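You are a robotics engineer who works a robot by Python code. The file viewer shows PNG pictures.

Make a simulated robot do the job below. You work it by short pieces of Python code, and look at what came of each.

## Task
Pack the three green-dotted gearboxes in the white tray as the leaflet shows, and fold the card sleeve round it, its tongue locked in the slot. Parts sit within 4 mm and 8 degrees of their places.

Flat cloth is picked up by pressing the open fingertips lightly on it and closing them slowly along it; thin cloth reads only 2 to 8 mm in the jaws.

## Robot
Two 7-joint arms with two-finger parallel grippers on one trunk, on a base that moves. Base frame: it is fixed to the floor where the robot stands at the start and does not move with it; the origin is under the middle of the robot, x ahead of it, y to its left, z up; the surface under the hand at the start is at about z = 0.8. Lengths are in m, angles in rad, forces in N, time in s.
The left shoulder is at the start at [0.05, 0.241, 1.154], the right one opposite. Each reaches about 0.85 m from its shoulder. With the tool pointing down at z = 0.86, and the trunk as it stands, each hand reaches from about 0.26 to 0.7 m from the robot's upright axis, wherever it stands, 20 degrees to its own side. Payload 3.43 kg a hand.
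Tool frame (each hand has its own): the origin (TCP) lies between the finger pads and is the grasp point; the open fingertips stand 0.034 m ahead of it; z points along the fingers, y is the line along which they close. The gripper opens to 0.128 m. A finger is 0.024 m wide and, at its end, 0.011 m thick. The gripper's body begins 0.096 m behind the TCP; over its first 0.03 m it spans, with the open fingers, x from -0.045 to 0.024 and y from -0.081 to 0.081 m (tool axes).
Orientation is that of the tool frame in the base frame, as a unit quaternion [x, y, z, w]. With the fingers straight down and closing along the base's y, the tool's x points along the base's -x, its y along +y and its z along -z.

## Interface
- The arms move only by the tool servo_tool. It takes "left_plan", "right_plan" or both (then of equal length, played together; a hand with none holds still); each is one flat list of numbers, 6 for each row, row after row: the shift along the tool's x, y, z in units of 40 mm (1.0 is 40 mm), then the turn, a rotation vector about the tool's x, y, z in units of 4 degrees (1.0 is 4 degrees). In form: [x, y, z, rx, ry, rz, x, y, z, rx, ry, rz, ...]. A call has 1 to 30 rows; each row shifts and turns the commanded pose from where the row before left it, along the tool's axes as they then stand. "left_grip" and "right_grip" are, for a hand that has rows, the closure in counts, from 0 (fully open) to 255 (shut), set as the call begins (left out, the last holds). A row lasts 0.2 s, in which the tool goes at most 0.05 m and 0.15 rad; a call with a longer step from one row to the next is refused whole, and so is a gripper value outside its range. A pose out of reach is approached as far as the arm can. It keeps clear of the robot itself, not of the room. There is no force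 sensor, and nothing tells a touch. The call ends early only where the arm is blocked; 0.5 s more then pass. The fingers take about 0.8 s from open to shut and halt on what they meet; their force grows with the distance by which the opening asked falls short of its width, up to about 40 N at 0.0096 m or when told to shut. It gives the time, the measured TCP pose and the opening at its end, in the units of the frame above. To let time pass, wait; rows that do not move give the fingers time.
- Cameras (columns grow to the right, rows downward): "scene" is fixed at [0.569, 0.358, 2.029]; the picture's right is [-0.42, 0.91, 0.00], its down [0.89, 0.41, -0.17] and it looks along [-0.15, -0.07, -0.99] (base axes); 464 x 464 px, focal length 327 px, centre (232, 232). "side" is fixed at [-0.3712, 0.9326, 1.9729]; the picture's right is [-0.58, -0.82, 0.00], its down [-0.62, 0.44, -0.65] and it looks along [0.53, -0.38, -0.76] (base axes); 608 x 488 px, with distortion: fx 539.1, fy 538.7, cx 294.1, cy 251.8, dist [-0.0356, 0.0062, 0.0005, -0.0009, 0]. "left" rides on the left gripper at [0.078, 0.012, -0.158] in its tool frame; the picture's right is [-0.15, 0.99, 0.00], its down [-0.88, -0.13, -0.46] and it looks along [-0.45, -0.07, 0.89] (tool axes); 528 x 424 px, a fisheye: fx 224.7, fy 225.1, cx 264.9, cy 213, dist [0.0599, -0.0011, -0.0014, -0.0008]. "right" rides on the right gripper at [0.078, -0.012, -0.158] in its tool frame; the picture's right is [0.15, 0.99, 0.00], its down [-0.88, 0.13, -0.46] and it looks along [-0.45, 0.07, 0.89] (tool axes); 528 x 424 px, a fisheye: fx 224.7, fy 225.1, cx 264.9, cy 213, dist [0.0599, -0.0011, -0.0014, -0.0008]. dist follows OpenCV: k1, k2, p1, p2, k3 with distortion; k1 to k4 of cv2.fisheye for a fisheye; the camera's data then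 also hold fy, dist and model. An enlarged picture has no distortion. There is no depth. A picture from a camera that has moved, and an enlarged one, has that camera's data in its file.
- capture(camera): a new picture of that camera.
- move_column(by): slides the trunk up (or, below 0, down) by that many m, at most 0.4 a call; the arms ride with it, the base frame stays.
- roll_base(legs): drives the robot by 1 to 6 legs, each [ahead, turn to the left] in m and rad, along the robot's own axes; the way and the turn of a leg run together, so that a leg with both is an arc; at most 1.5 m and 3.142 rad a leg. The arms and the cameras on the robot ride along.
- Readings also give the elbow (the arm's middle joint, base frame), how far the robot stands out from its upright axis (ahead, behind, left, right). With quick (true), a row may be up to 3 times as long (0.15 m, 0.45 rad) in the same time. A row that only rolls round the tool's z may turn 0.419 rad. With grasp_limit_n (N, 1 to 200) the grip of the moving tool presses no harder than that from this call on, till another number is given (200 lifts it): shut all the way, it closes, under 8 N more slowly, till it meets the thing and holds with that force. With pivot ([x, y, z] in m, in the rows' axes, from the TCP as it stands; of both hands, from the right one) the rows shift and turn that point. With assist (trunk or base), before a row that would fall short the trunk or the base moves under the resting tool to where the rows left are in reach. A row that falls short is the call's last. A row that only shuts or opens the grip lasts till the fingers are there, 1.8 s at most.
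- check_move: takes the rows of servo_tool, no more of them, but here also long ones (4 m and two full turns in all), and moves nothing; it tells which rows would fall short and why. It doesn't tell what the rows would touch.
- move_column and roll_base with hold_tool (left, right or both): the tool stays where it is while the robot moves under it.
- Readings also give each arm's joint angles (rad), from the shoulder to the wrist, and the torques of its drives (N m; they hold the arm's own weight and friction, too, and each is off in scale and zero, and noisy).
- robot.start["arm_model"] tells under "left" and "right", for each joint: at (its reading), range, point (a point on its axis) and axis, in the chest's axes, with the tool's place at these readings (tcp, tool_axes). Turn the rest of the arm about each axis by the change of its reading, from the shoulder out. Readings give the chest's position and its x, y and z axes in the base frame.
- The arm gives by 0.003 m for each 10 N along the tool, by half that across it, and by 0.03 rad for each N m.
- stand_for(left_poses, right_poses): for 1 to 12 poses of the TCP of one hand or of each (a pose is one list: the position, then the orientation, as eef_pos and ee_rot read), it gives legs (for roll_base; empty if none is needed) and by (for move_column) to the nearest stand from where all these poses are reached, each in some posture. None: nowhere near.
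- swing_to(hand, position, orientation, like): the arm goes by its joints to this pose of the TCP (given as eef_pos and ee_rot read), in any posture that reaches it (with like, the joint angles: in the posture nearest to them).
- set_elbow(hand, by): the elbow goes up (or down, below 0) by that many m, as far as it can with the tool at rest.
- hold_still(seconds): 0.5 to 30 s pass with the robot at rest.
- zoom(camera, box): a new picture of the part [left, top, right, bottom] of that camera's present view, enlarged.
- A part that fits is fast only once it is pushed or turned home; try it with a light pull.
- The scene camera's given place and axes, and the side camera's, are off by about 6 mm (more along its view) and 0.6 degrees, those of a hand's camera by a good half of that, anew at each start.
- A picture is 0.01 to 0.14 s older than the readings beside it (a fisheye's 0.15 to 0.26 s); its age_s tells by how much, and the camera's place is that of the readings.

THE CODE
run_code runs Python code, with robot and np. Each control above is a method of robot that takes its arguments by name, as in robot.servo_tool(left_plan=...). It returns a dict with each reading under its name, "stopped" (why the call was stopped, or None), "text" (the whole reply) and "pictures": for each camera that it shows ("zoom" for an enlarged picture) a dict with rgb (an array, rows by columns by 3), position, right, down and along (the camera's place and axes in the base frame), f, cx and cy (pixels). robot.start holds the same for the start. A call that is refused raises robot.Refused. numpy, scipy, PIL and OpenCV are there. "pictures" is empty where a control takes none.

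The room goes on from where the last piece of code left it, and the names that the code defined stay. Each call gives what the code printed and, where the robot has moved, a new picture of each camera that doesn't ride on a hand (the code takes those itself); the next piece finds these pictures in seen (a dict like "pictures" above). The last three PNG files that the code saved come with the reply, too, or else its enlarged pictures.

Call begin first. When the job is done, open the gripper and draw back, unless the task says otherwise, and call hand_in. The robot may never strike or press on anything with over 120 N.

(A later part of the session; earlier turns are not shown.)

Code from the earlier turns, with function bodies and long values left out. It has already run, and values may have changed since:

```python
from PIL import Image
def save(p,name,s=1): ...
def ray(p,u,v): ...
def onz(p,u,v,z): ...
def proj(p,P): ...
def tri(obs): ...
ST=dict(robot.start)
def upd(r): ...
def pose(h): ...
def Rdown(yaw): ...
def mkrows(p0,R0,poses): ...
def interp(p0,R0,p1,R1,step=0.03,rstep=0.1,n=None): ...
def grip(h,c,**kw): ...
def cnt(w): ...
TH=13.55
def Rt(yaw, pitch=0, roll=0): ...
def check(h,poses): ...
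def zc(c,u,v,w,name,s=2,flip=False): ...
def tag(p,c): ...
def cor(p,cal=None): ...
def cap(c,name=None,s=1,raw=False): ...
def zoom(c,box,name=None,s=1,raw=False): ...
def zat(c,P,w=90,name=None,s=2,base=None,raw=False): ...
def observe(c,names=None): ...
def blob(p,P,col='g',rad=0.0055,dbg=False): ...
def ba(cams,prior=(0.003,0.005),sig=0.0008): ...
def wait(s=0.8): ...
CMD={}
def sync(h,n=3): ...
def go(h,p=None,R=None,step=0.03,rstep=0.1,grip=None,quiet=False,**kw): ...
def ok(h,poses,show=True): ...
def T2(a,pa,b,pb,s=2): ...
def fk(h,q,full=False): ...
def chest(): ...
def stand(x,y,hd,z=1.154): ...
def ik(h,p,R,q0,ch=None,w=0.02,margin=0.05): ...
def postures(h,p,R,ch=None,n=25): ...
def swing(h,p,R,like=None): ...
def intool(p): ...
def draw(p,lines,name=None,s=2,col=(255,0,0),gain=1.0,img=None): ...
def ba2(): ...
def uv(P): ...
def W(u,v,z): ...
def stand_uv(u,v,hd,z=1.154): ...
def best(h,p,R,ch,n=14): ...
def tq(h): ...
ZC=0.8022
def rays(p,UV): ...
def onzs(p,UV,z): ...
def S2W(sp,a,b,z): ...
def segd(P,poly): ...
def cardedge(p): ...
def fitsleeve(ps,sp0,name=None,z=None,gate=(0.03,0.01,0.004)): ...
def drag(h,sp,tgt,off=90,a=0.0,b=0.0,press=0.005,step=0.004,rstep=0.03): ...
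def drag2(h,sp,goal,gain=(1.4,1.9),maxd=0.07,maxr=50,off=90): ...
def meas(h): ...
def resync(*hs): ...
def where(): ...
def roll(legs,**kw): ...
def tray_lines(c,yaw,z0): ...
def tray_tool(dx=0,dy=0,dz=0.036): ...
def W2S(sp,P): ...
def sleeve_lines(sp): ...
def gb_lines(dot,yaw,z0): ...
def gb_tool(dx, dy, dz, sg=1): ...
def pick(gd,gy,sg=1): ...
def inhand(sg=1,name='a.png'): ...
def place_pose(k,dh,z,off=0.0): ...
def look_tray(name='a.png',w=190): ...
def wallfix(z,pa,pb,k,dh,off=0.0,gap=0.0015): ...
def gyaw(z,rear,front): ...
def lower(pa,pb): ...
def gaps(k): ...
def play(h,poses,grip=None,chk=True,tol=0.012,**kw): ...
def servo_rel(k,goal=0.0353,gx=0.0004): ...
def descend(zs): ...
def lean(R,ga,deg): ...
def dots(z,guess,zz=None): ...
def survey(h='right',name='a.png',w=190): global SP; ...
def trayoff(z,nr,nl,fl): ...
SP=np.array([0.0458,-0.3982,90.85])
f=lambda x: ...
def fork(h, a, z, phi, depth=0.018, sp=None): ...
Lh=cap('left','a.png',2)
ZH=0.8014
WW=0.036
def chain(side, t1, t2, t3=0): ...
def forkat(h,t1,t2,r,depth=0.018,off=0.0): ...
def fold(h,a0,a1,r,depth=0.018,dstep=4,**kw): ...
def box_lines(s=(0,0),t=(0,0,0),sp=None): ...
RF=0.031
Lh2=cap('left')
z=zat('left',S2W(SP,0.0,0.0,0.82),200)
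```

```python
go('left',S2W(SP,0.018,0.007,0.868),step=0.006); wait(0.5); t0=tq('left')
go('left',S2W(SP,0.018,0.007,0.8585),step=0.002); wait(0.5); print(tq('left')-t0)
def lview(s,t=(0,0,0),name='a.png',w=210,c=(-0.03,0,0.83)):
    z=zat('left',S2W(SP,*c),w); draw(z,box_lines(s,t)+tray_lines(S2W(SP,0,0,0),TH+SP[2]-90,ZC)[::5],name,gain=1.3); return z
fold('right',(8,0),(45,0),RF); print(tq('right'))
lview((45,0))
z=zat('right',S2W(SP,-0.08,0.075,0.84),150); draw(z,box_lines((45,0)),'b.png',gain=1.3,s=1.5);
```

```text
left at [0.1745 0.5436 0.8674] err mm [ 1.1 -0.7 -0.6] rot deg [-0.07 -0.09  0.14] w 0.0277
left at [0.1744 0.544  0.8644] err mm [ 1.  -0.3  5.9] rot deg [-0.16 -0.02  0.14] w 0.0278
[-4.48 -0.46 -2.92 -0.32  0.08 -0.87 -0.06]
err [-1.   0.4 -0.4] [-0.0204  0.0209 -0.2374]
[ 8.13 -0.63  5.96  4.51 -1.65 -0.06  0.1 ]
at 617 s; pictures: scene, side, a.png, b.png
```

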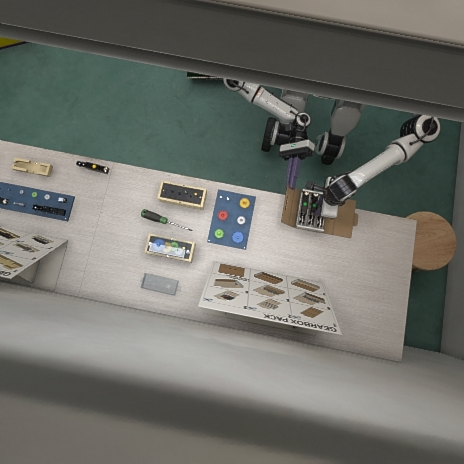

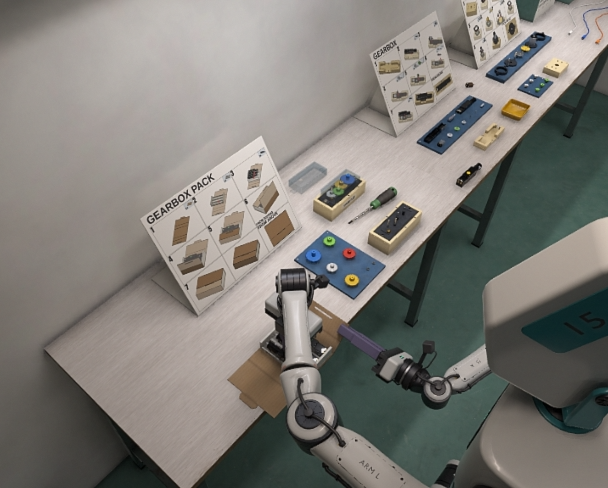

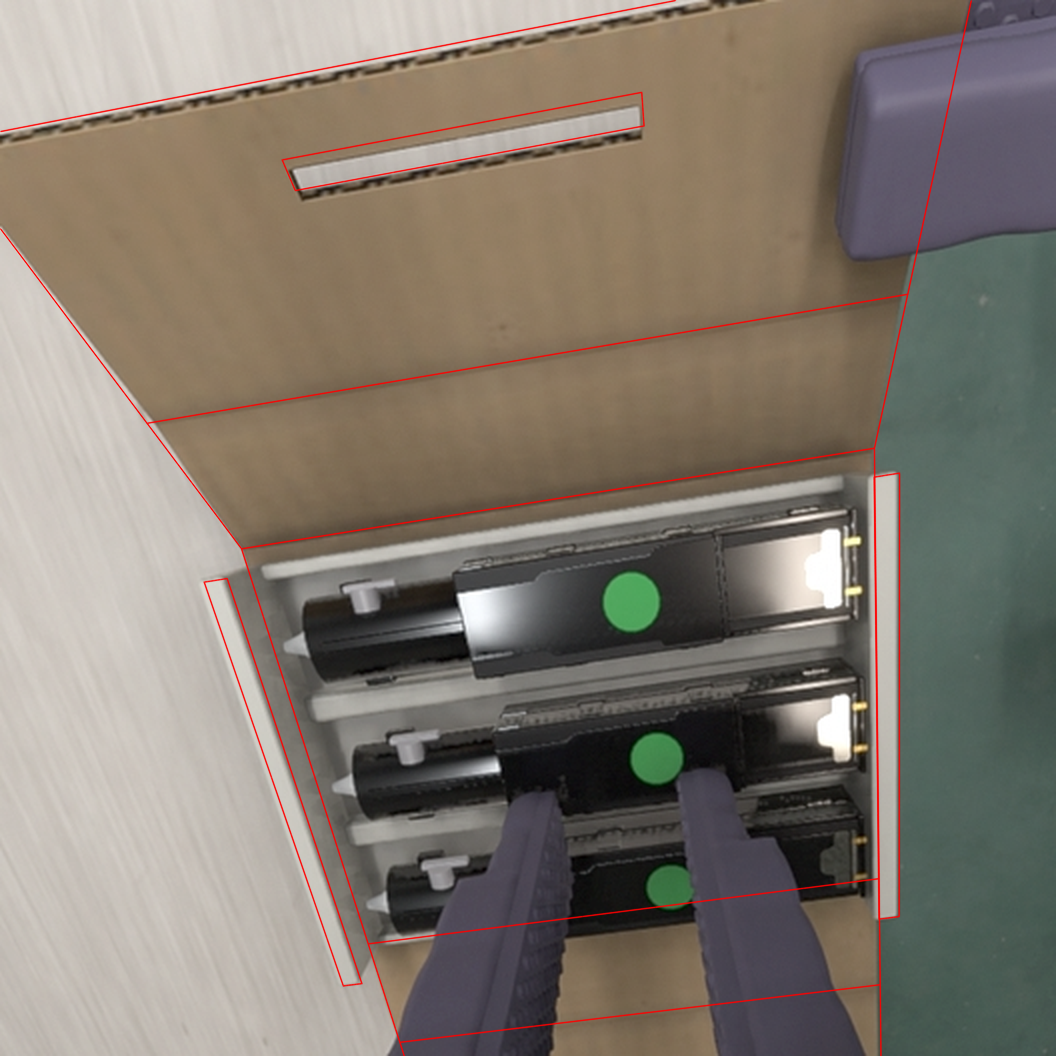

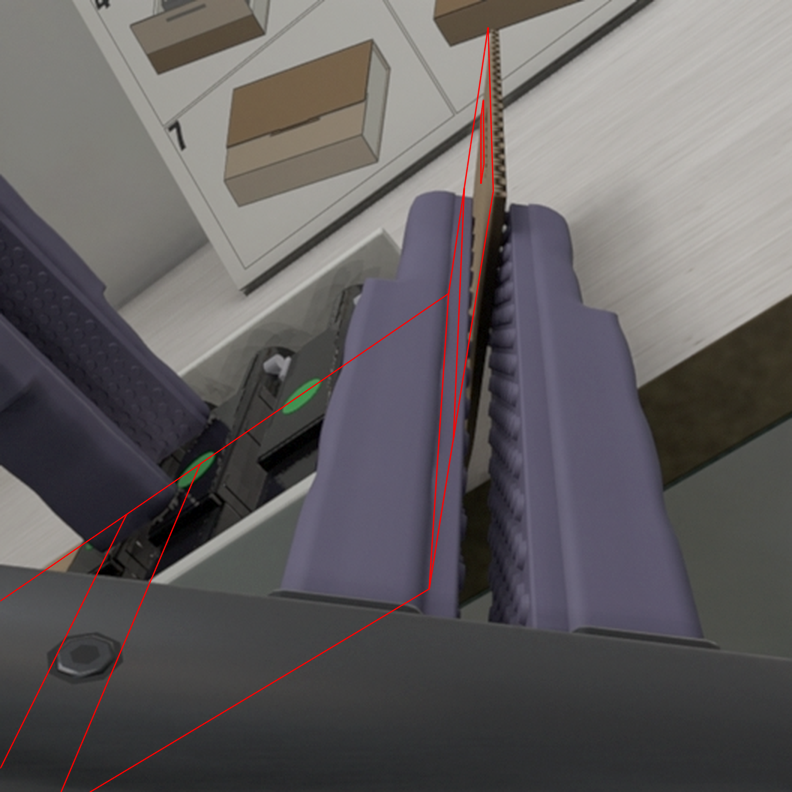

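```python
fold('right',(45,0),(92,0),RF); print(tq('right'))
lview((92,0),name='a.png')
grip('right',cnt(0.07)); wait(1.0)
z=zat('right',S2W(SP,-0.06,0.075,0.85),170); draw(z,box_lines((92,0)),'b.png',gain=1.3); Zr=z
Zl=lview((92,0),name='c.png')
```

```text
err [-0.1  0.2 -0.5] [ 0.0193 -0.4831 -0.1719]
[ 6.96 -2.57  4.44  3.88 -0.75  0.38  0.06]
right width 0.0693
at 623 s; pictures: scene, side, a.png, b.png, c.png
```

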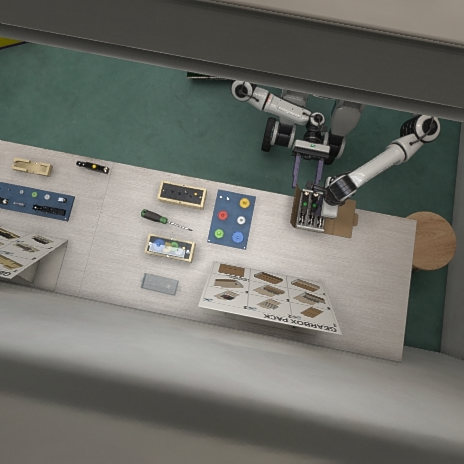

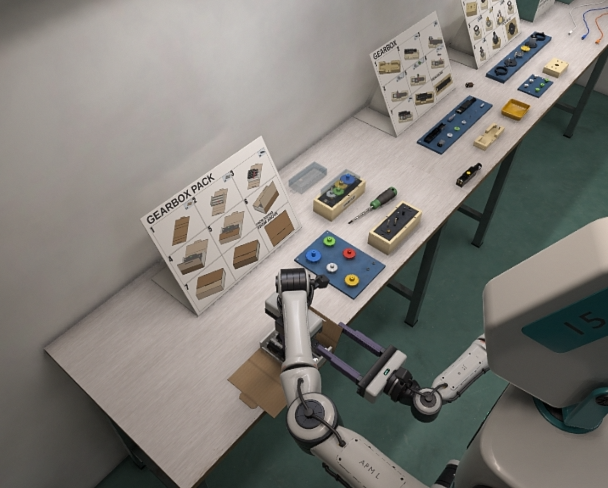

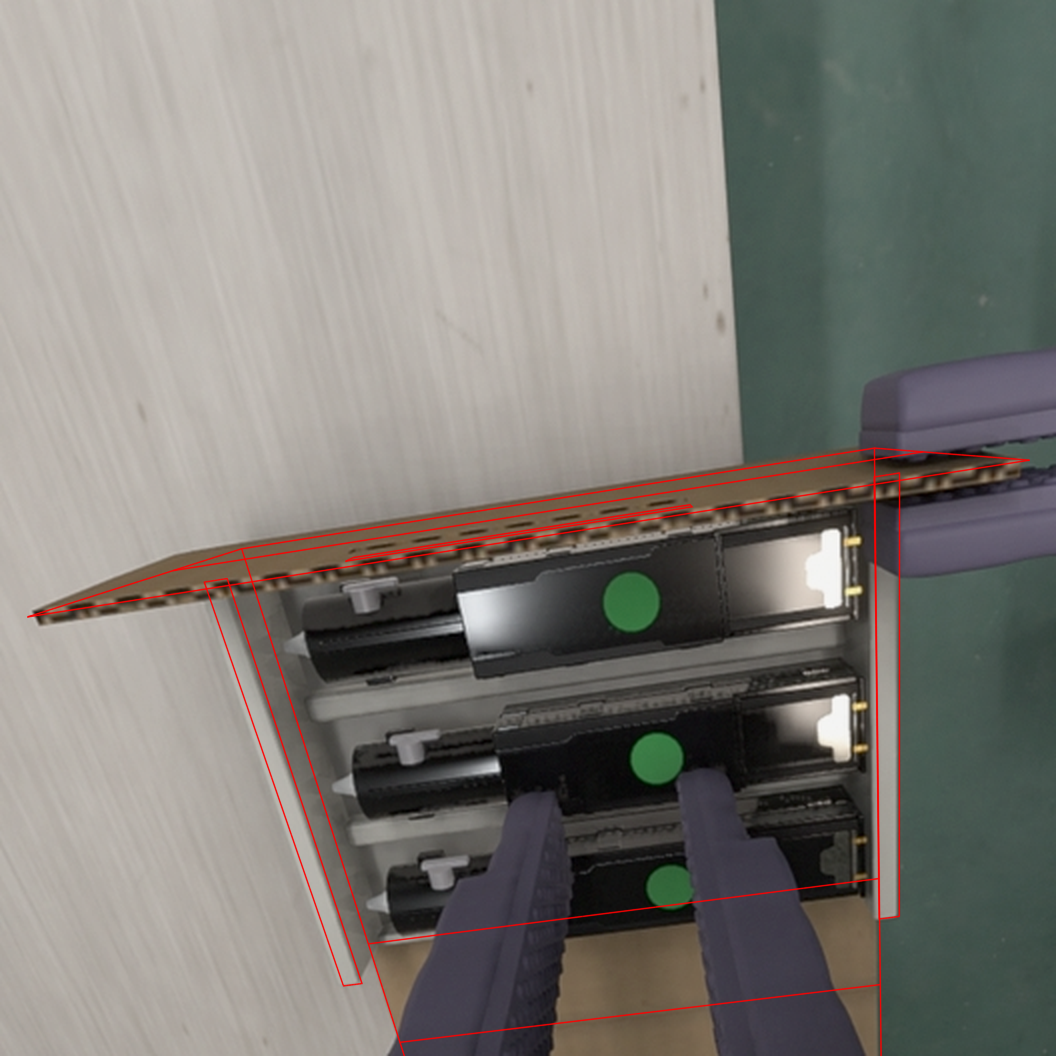

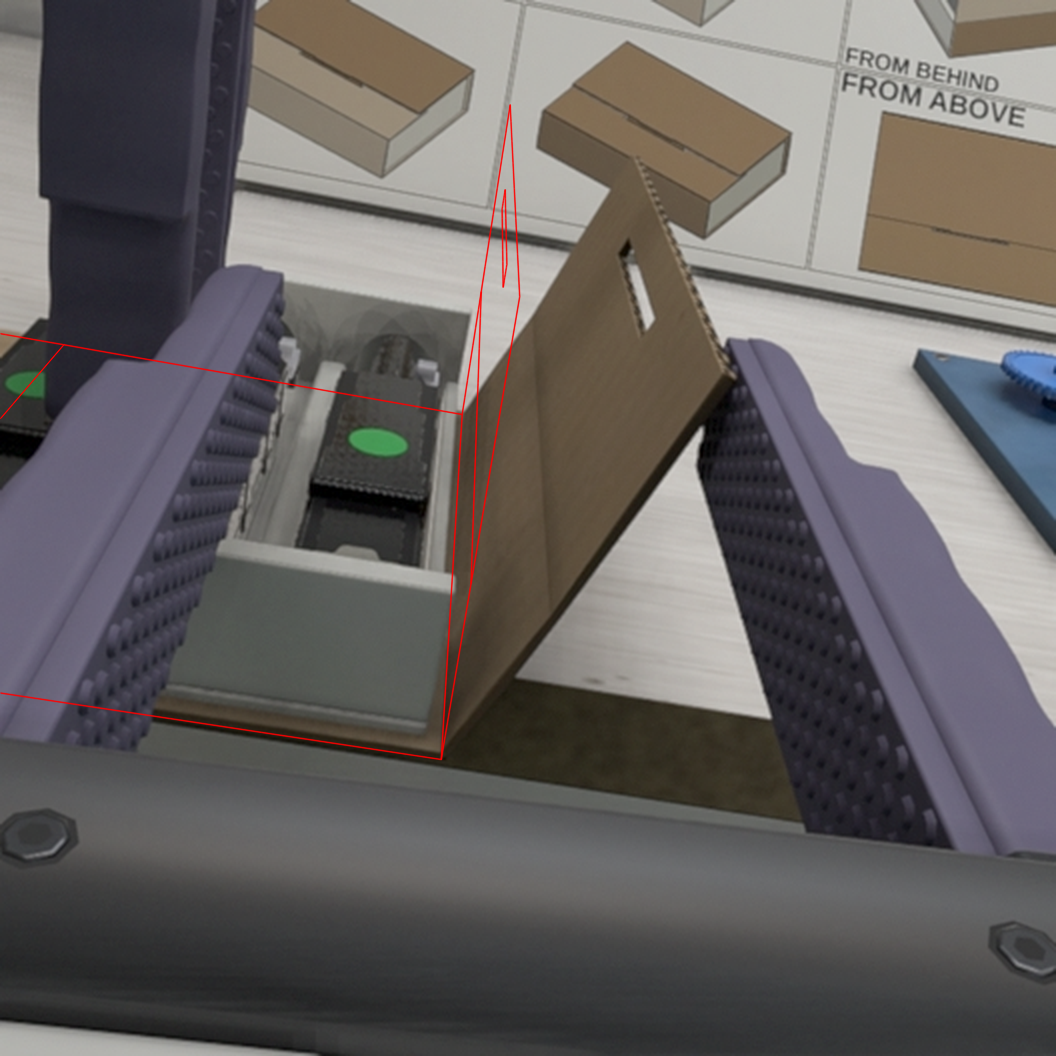

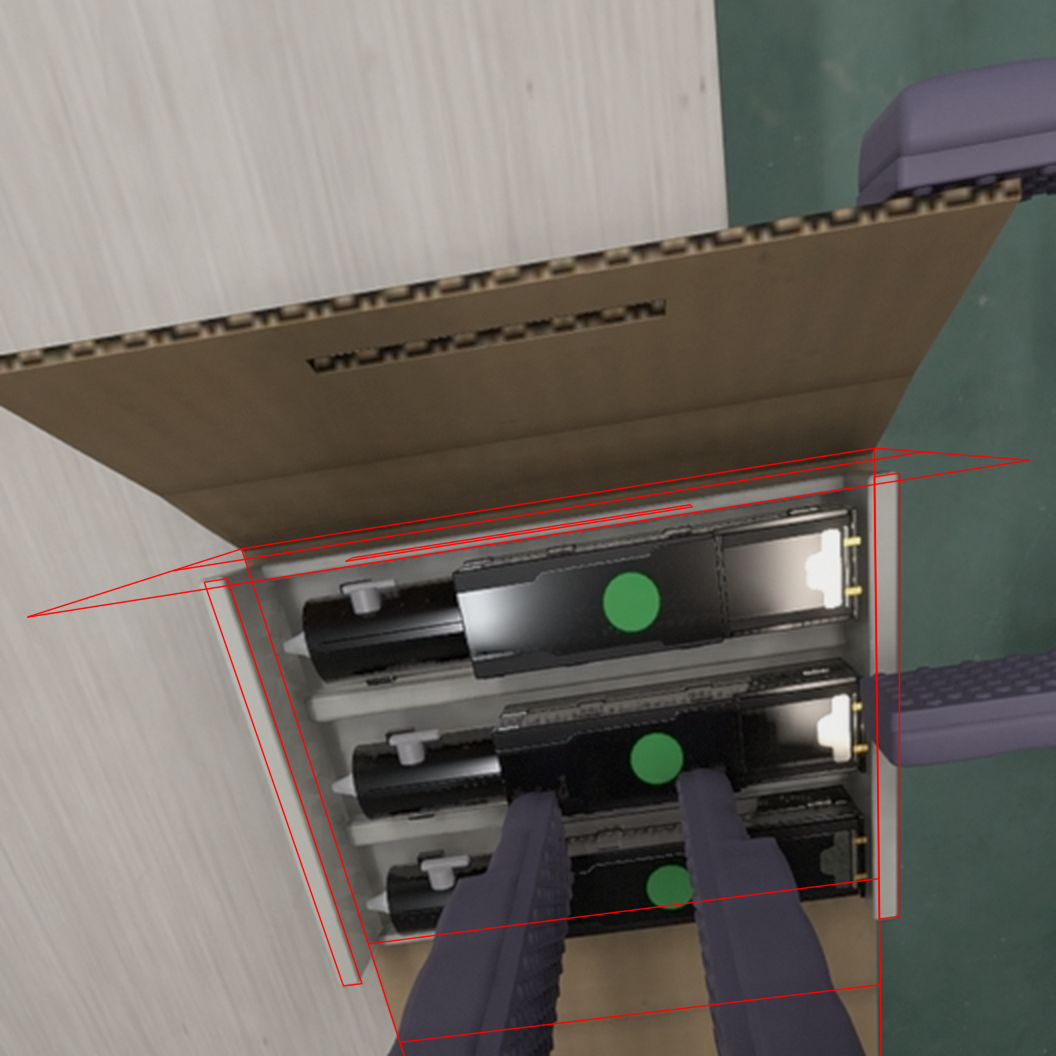

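```python
def onb(p,px,b=0.075,s=2,sp=None):
    sp=SP if sp is None else sp; o,d=ray(p,px[0]/s,px[1]/s); n=S2W(sp,0,1,0)-S2W(sp,0,0,0); t=((S2W(sp,0,b,0)-o)@n)/(d@n); X=W2S(sp,o+t*d); return np.array([X[0],X[2]])
def angs(pts,sg):
    pts=np.array(pts); d=np.diff(pts,axis=0); th=np.unwrap(np.arctan2(d[:,1],sg*d[:,0])); print('pts',(pts*1e3).round(1).tolist(),'len',(np.linalg.norm(d,axis=1)*1e3).round(1),'angles',np.degrees(np.diff(np.r_[0,th])).round(1))
angs([onb(Zr,a) for a in[(441,751),(553,608),(727,372)]],-1)
grip('right',0); wait(1.0)
Zr=zat('right',S2W(SP,-0.075,0.075,0.85),190); draw(Zr,[],'a.png',gain=1.3)
wait(10); Zr2=zat('right',S2W(SP,-0.075,0.075,0.85),190); draw(Zr2,[],'b.png',gain=1.3);
```

```text
pts [[-54.5, 803.2], [-67.5, 835.4], [-84.3, 880.5]] len [34.7 48.2] angles [68.   1.6]
right width 0.1279
at 635 s; pictures: scene, side, a.png, b.png
```

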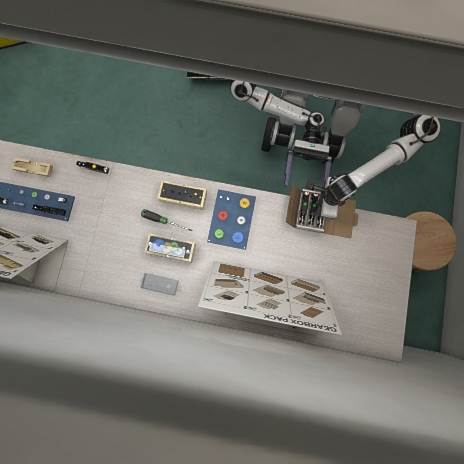

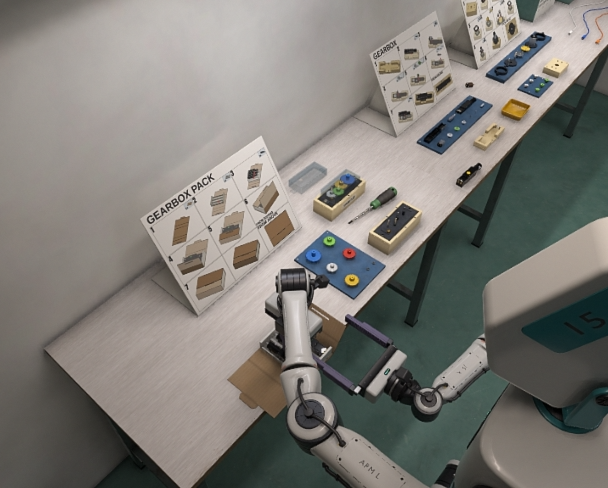

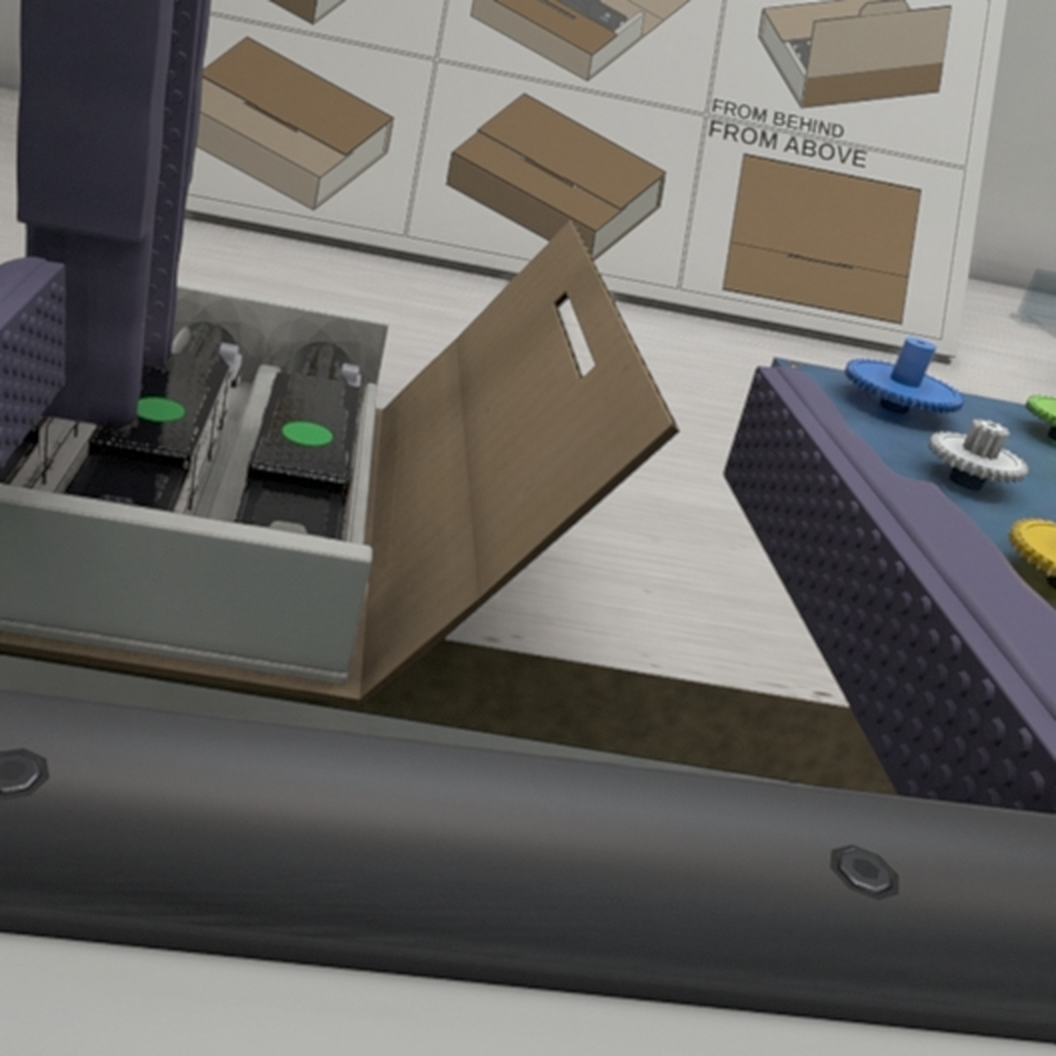

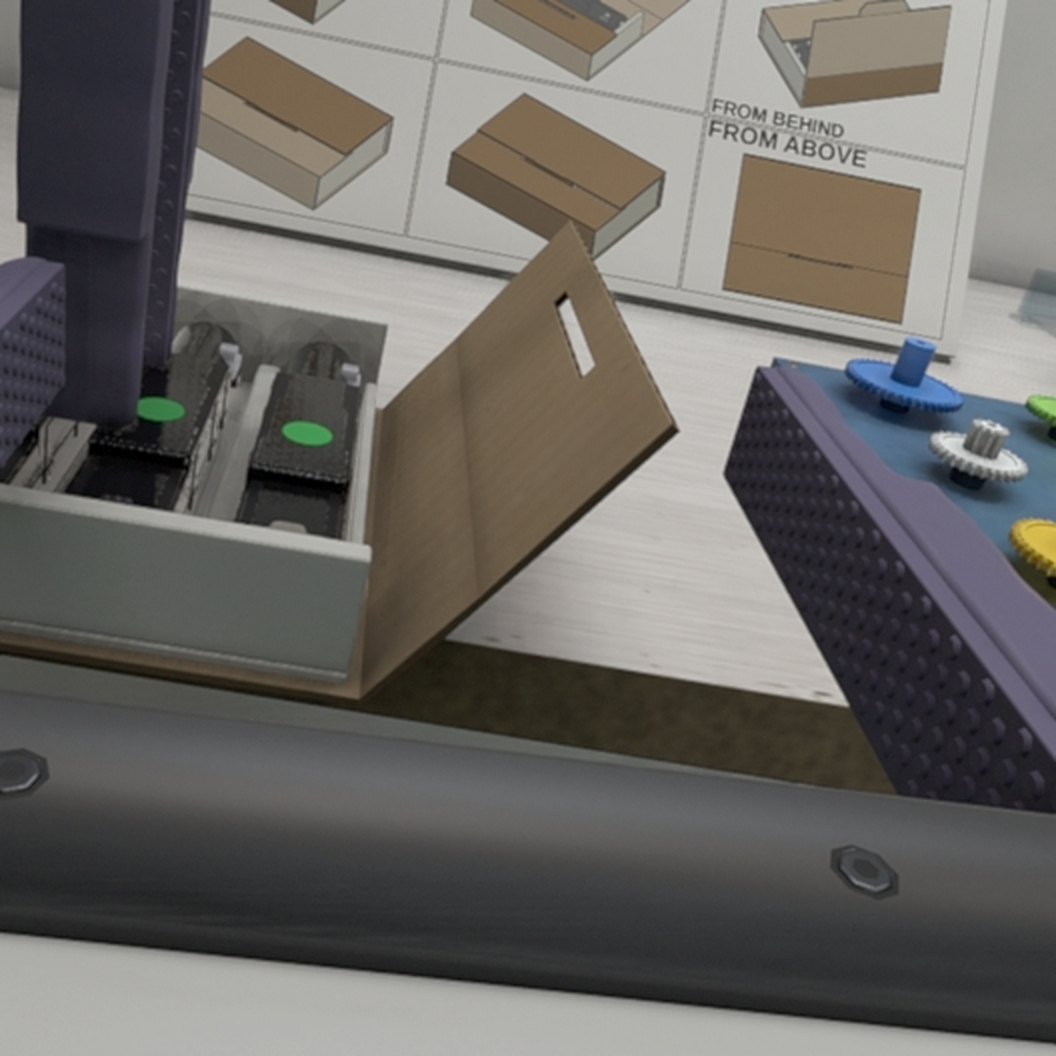

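```python
angs([onb(Zr2,a) for a in[(360,689),(479,592),(673,425)]],-1)
RF=0.036
# shift to the flap's rest pose while narrowing the jaws around it
go('right',*forkat('right',80,0,RF),step=0.004,rstep=0.05,quiet=True)
go('right',*forkat('right',70,0,RF),step=0.004,rstep=0.05,grip=cnt(0.06),quiet=True)
go('right',*forkat('right',59,0,RF),step=0.004,rstep=0.05,quiet=True)
grip('right',cnt(0.0038)); wait(0.8); print(ST['right_grip_width'])
fold('right',(59,0),(88,0),RF); fold('right',(88,0),(88,58),RF); print(tq('right'))
Zl=lview((88,58),name='a.png')
z=zat('side',S2W(SP,-0.04,0.06,0.83),80); draw(z,box_lines((88,58)),'b.png',s=1.5,gain=1.3);
```

```text
pts [[-55.4, 805.9], [-74.0, 833.1], [-100.3, 873.9]] len [32.9 48.6] angles [55.6  1.6]
right width 0.0043
0.0043
err [-0.8  0.4 -1.5] [-0.1103 -0.1    -0.1914]
err [0.1 1.8 1.2] [-0.2009 -0.2794  0.1838]
[ 6.96 -2.52  4.74  2.86 -0.35 -0.02 -0.05]
at 647 s; pictures: scene, side, a.png, b.png
```

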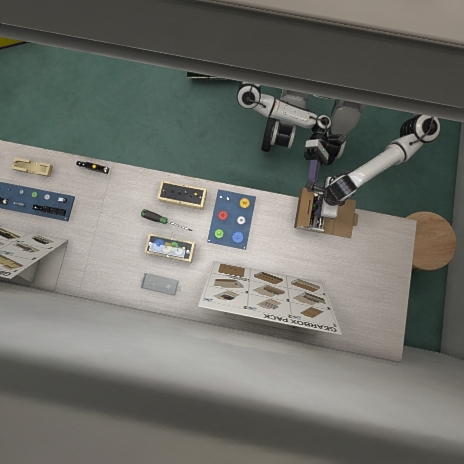

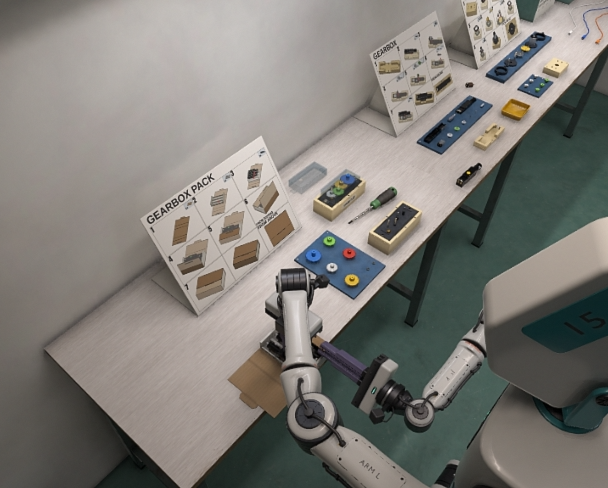

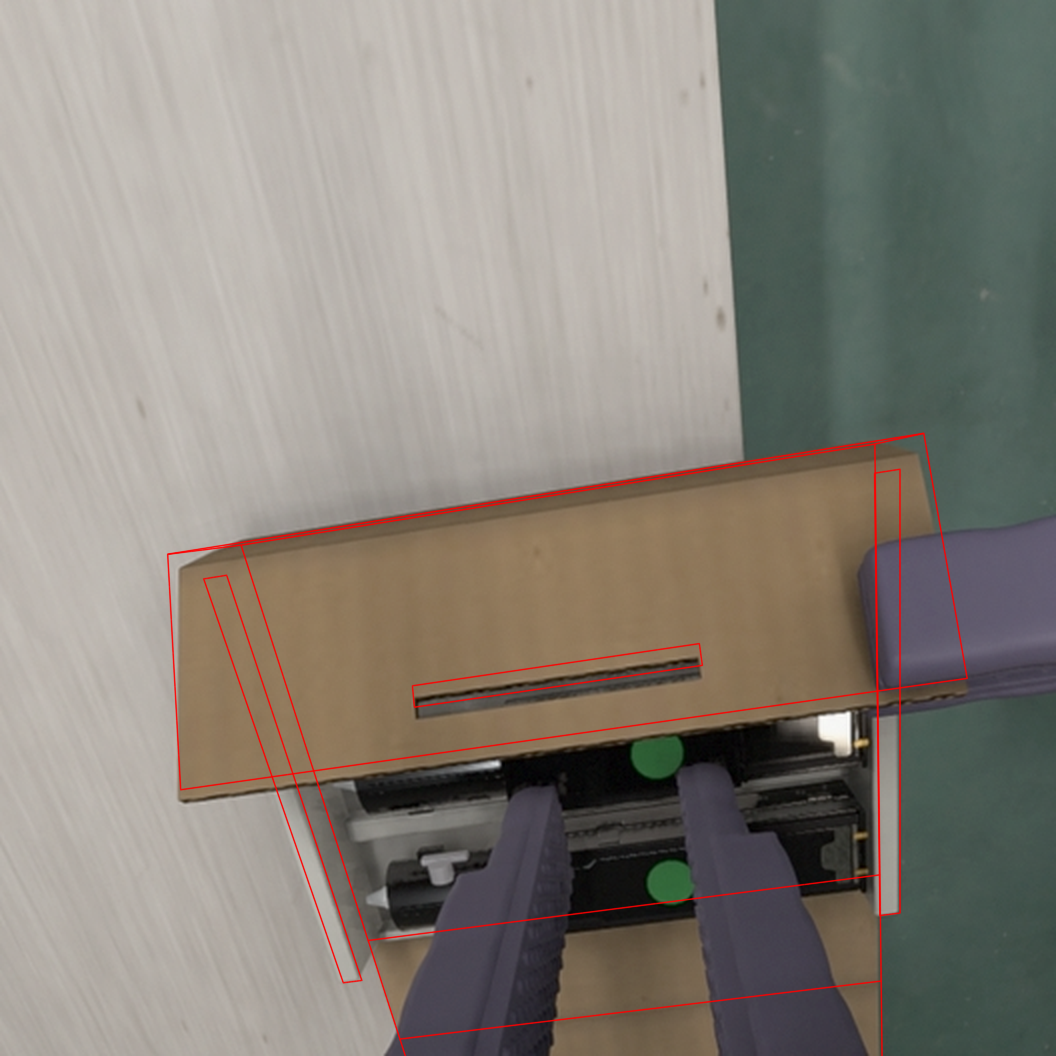

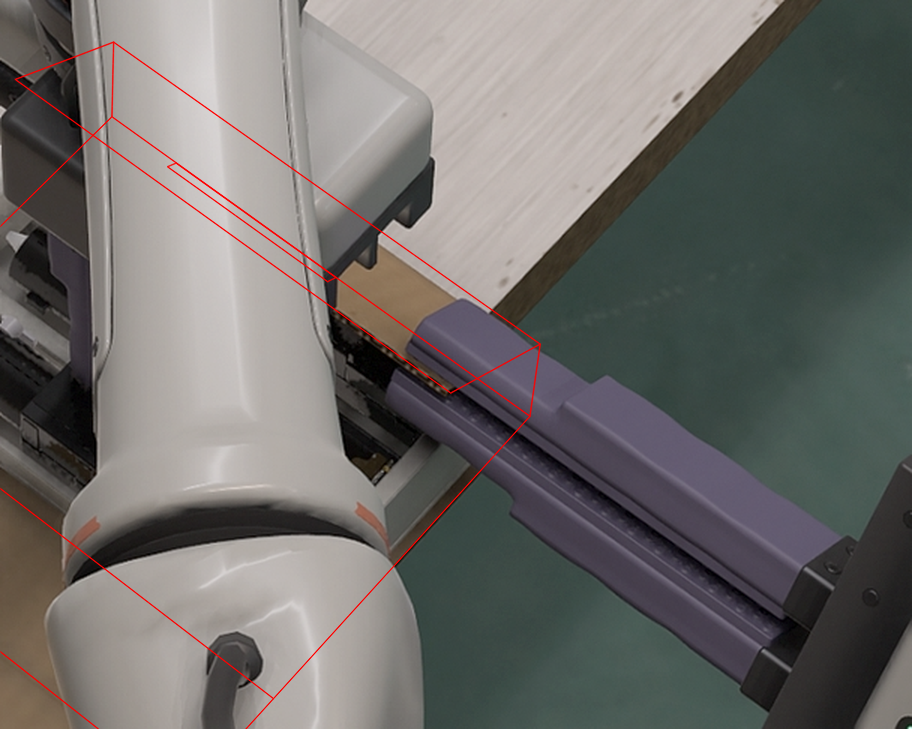

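```python
fold('right',(88,58),(65,26),RF)
grip('right',cnt(0.03)); wait(0.8)
go('right',*forkat('right',65,26,RF,-0.02),step=0.006)
go('right',*fork('right',-0.06,0.86,90,-0.03),grip=cnt(0.11)); wait()
Zr=zat('right',S2W(SP,-0.06,0.075,0.845),150); draw(Zr,box_lines((65,26)),'a.png',gain=1.3)
Zl=lview((65,26),name='b.png')
```

```text
err [-2.2 -0.1 -0.9] [-0.1376 -0.0524  0.2323]
right width 0.03
right at [0.0761 0.4301 0.8694] err mm [-0.8  0.8 -0.6] rot deg [-0.29 -0.15  0.06] w 0.03
right at [0.0636 0.4355 0.86  ] err mm [-1.3 -0.4  0. ] rot deg [ 0.01 -0.08  0.06] w 0.1101
at 657 s; pictures: scene, side, a.png, b.png
```

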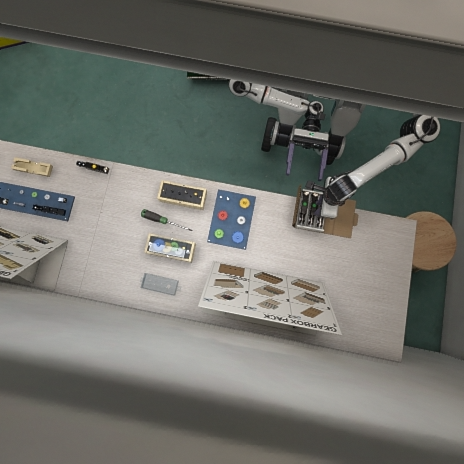

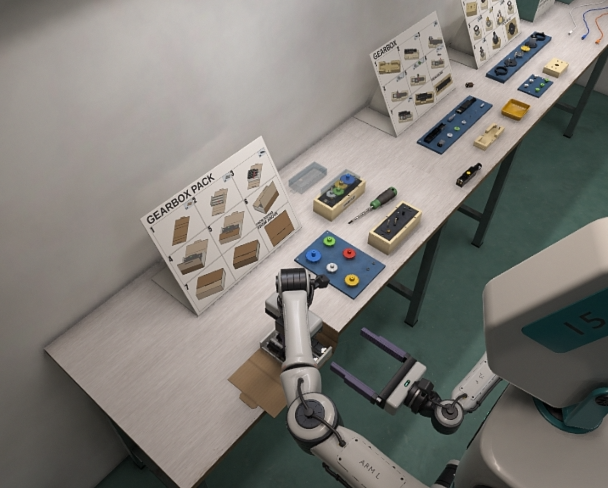

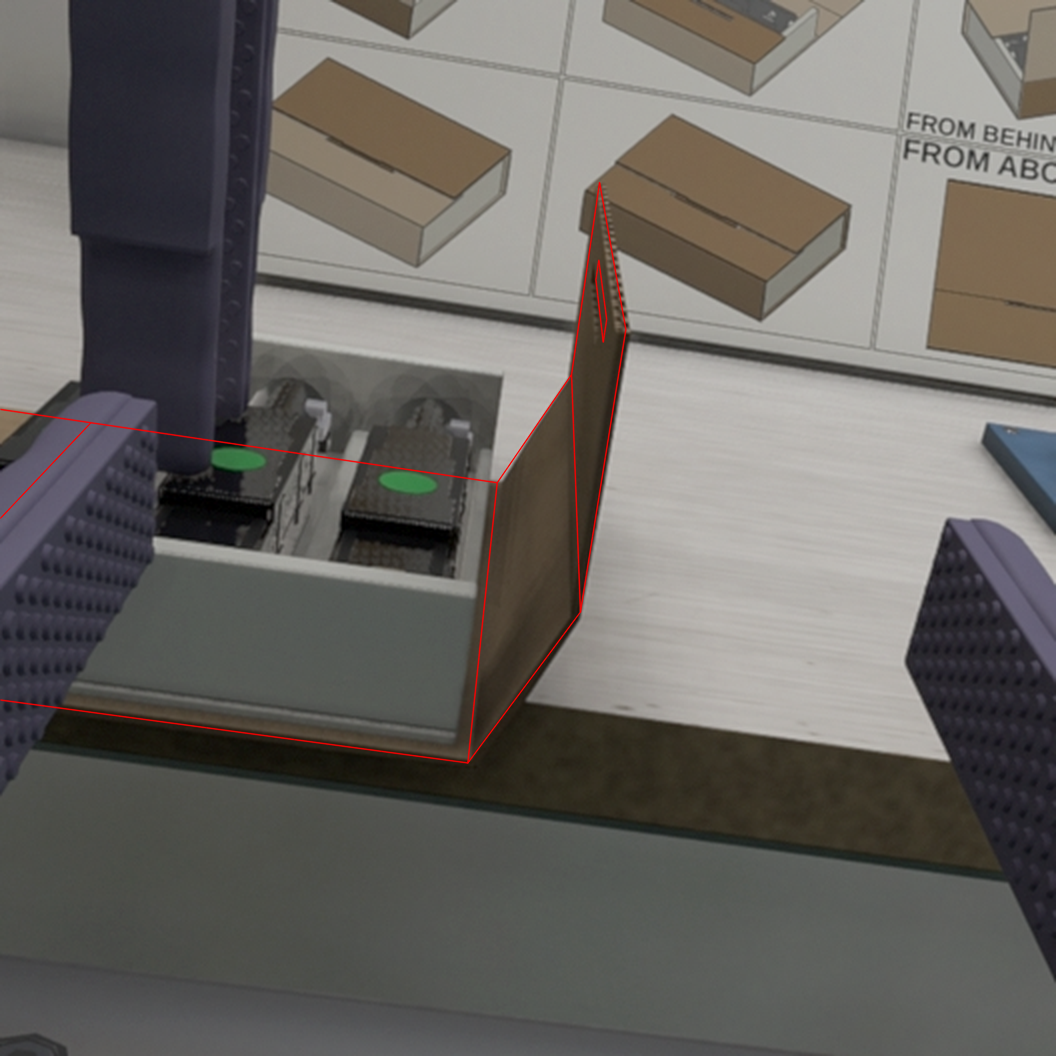

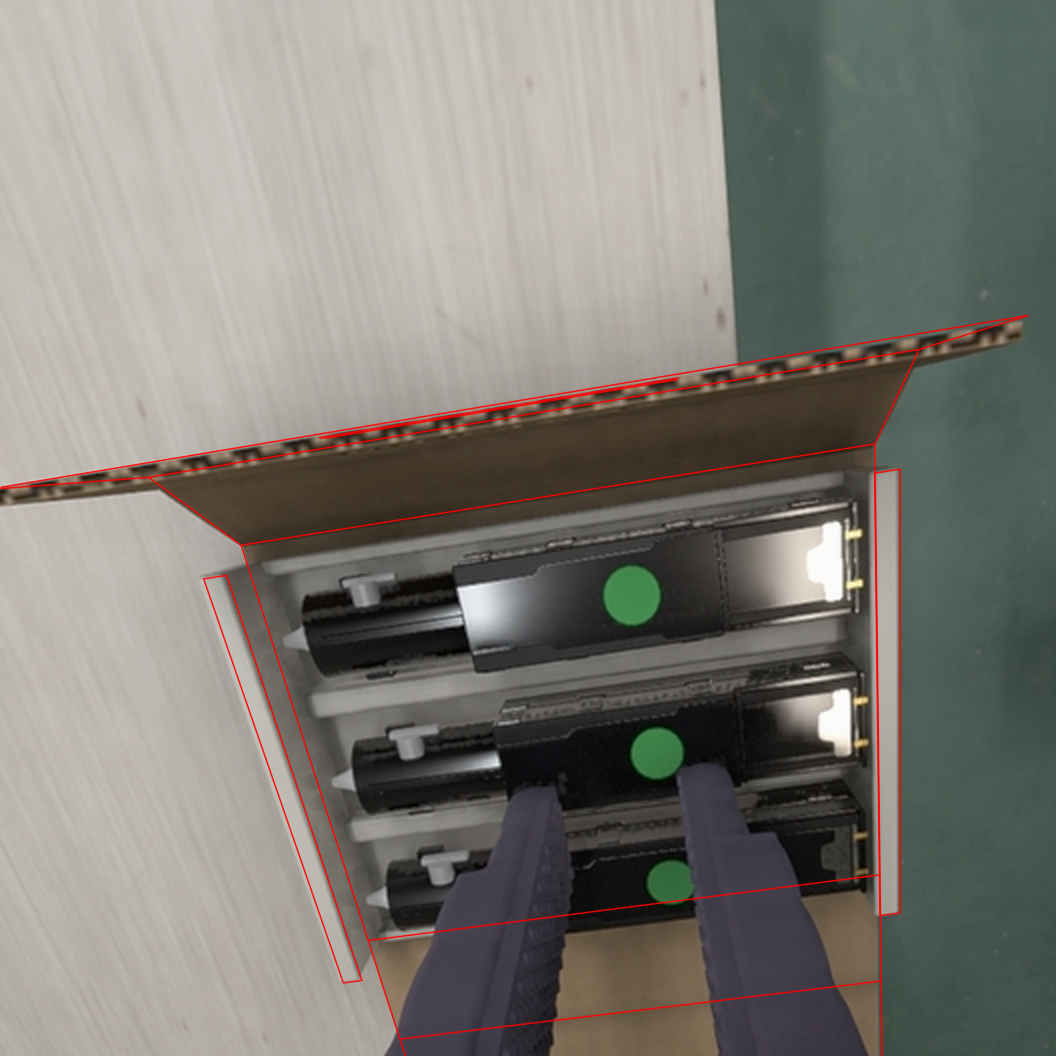

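```python
CR=np.array([-0.012,-0.011,0.034])
def rpush(a,z,b=0.02,pitch=65,roll=-186):
    R=Rt(TH+SP[2]-90,pitch,roll); return S2W(SP,a,b,z)-R.apply(CR),R
def flap_pt(side,t1,t2,r,off=0.001):
    A,B,C,_=chain(side,t1,t2); u=(C-B)/np.linalg.norm(C-B); sg=1 if side=='t' else -1
    return B+u*r-np.array([-u[1],u[0]])*sg*off
def rpath(a0,a1,r=0.026,dstep=4,**kw):
    a0=np.array(a0,float); a1=np.array(a1,float); n=int(np.ceil(abs(a1-a0).max()/dstep))
    play('right',[rpush(*flap_pt('s',*(a0+(a1-a0)*k/n),r)) for k in range(1,n+1)],**kw); wait()
    print('err',np.round(uv(pose('right')[0])-uv(CMD['right'][0]),4)*1e3)
P0=flap_pt('s',65,26,0.026)
Pp=[rpush(P0[0]-0.02,P0[1]+0.005,0.11),rpush(P0[0]-0.02,P0[1]+0.005),rpush(*flap_pt('s',90,90,0.026))]
assert ok('right',Pp)
go('right',*Pp[0],grip=255,step=0.015); wait(0.8); print(ST['right_grip_width'])
go('right',*Pp[1],step=0.012)
go('right',*rpush(*P0),step=0.004)
rpath((65,26),(90,45)); lview((90,45),name='b.png')
rpath((90,45),(90,85)); Zl=lview((90,85),name='a.png')
Zr=zat('right',S2W(SP,-0.03,0.04,0.835),150); draw(Zr,box_lines((90,85)),'c.png',gain=1.3);
```

```text
right at [0.0768 0.3971 0.8902] err mm [-1.7 -0.8 -1.1] rot deg [-0.09  0.07  0.05] w 0.0
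0.0
right at [0.1656 0.4211 0.8912] err mm [-0.1  0.8 -0.1] rot deg [-0.18  0.05 -0.02] w 0.0
right at [0.1607 0.4401 0.8854] err mm [-0.   0.5 -0.9] rot deg [-0.18  0.05 -0.02] w 0.0
err [-0.5  0.4 -0.1]
err [0.2 1.4 1.6]
at 669 s; pictures: scene, side, b.png, a.png, c.png
```

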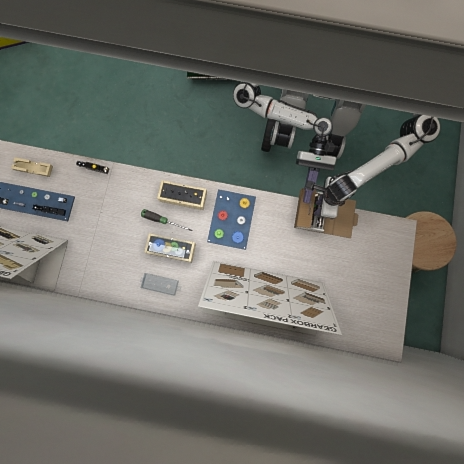

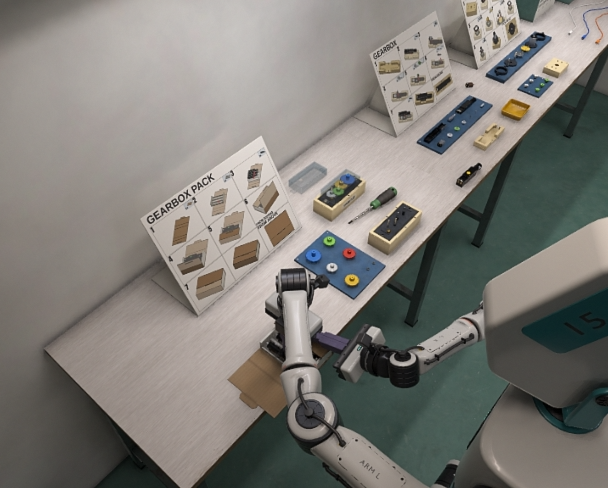

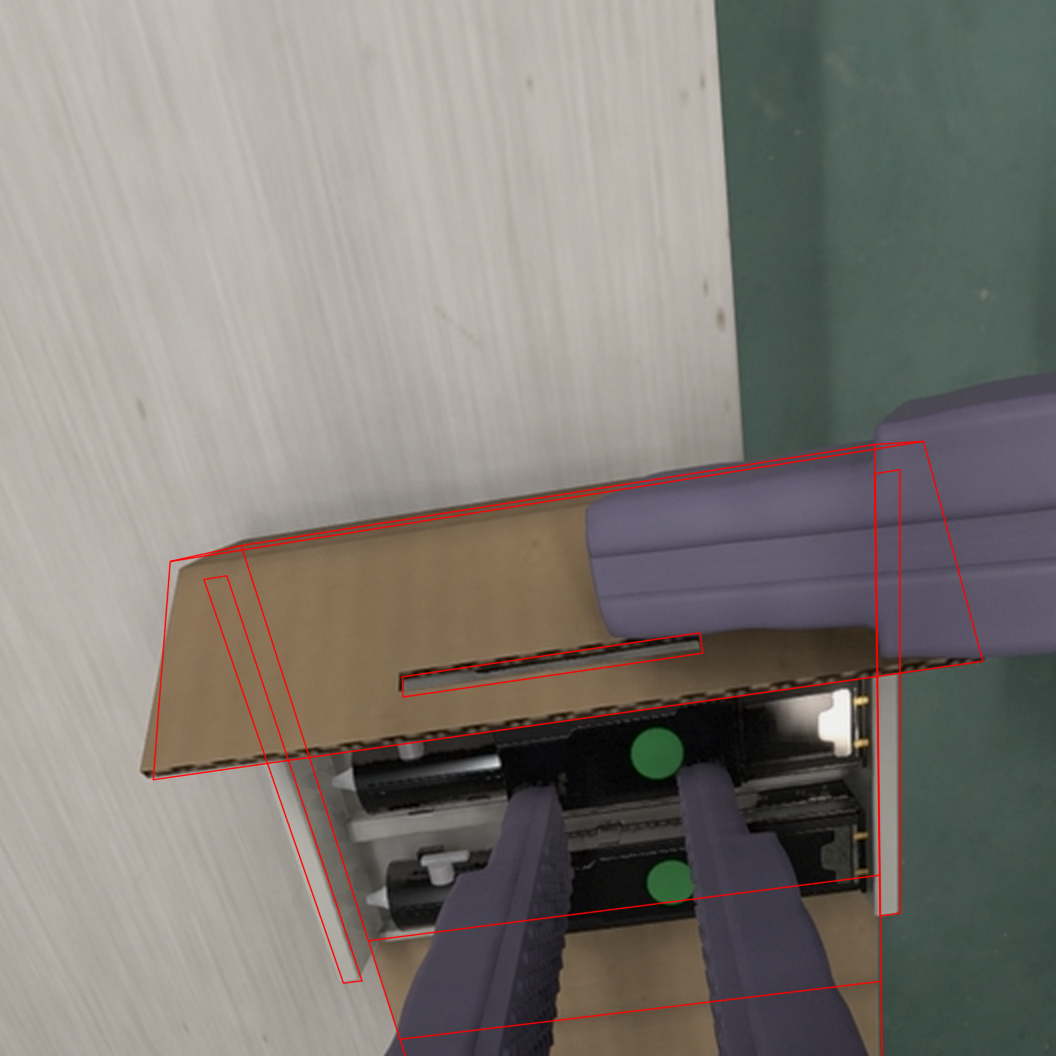

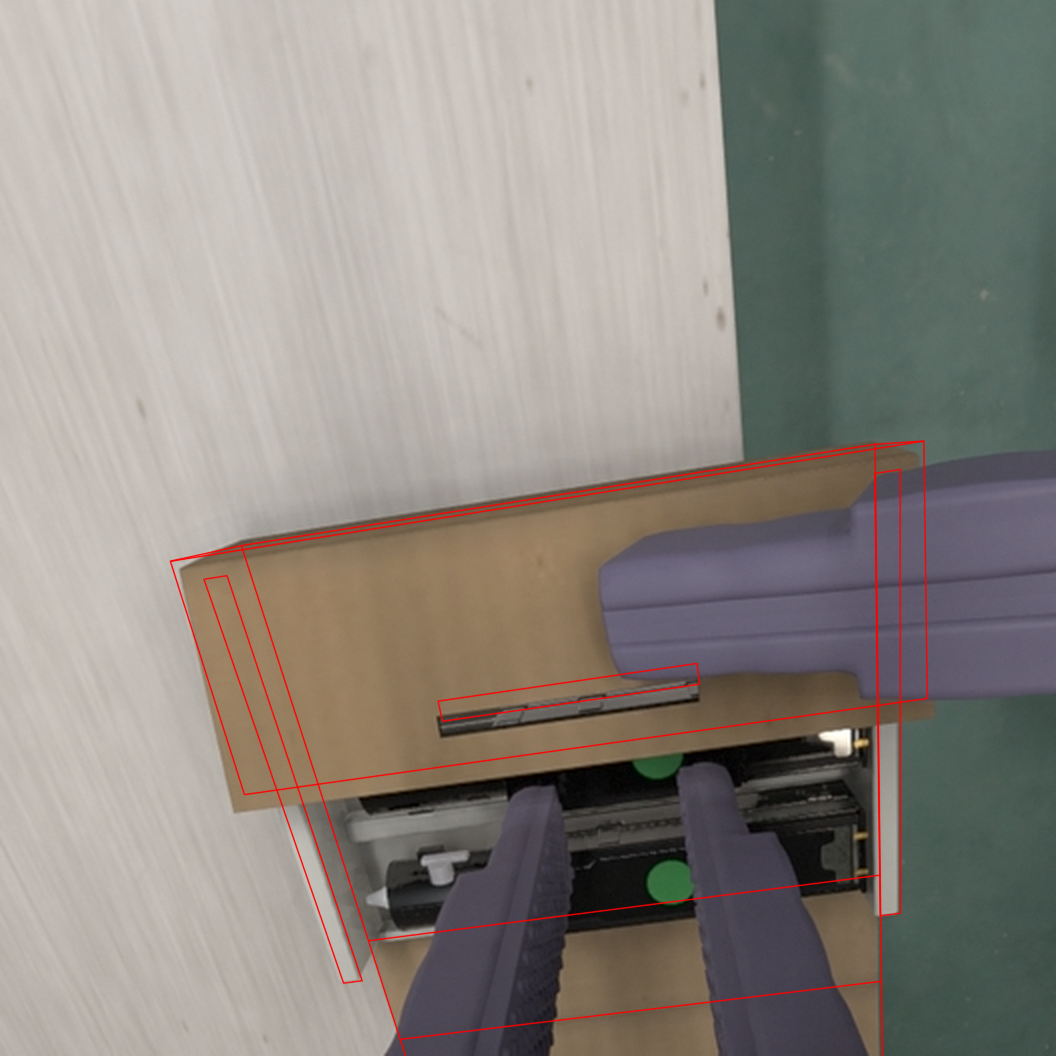

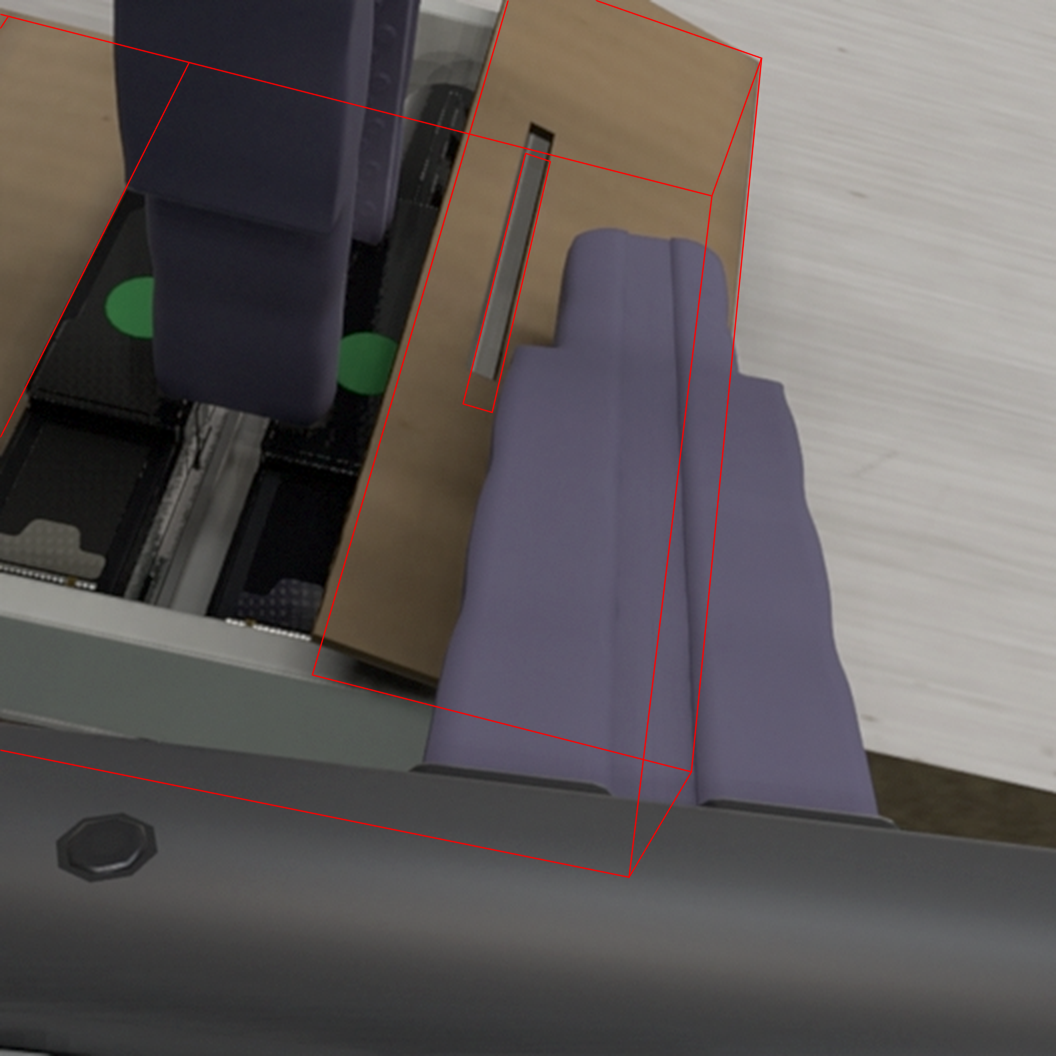

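```python
pa,pz=flap_pt('s',90,85,0.026); t0=tq('right')
for zz in(0.838,0.836,0.834,0.832):
    go('right',*rpush(pa,zz),step=0.001,quiet=True); wait(0.6); print(zz,(meas('right')[0]-CMD['right'][0])[2]*1e3,tq('right')-t0)
Zl=lview((92,90),name='a.png')
Zr=zat('right',S2W(SP,-0.03,0.04,0.835),150); draw(Zr,box_lines((92,90)),'c.png',gain=1.3);
```

```text
0.838 0.9608145339279339 [ 0.21 -0.76  0.16  0.47 -0.08  0.02  0.04]
0.836 1.162890478127121 [ 0.5  -0.24  0.03  0.38 -0.13  0.11  0.1 ]
0.834 1.4370849125495688 [ 0.46 -0.67  0.15  0.09 -0.09  0.31  0.13]
0.832 3.3563366995269517 [-0.67 -1.14 -0.56 -0.08  0.42  0.31  0.13]
at 674 s; pictures: scene, side, a.png, c.png
```

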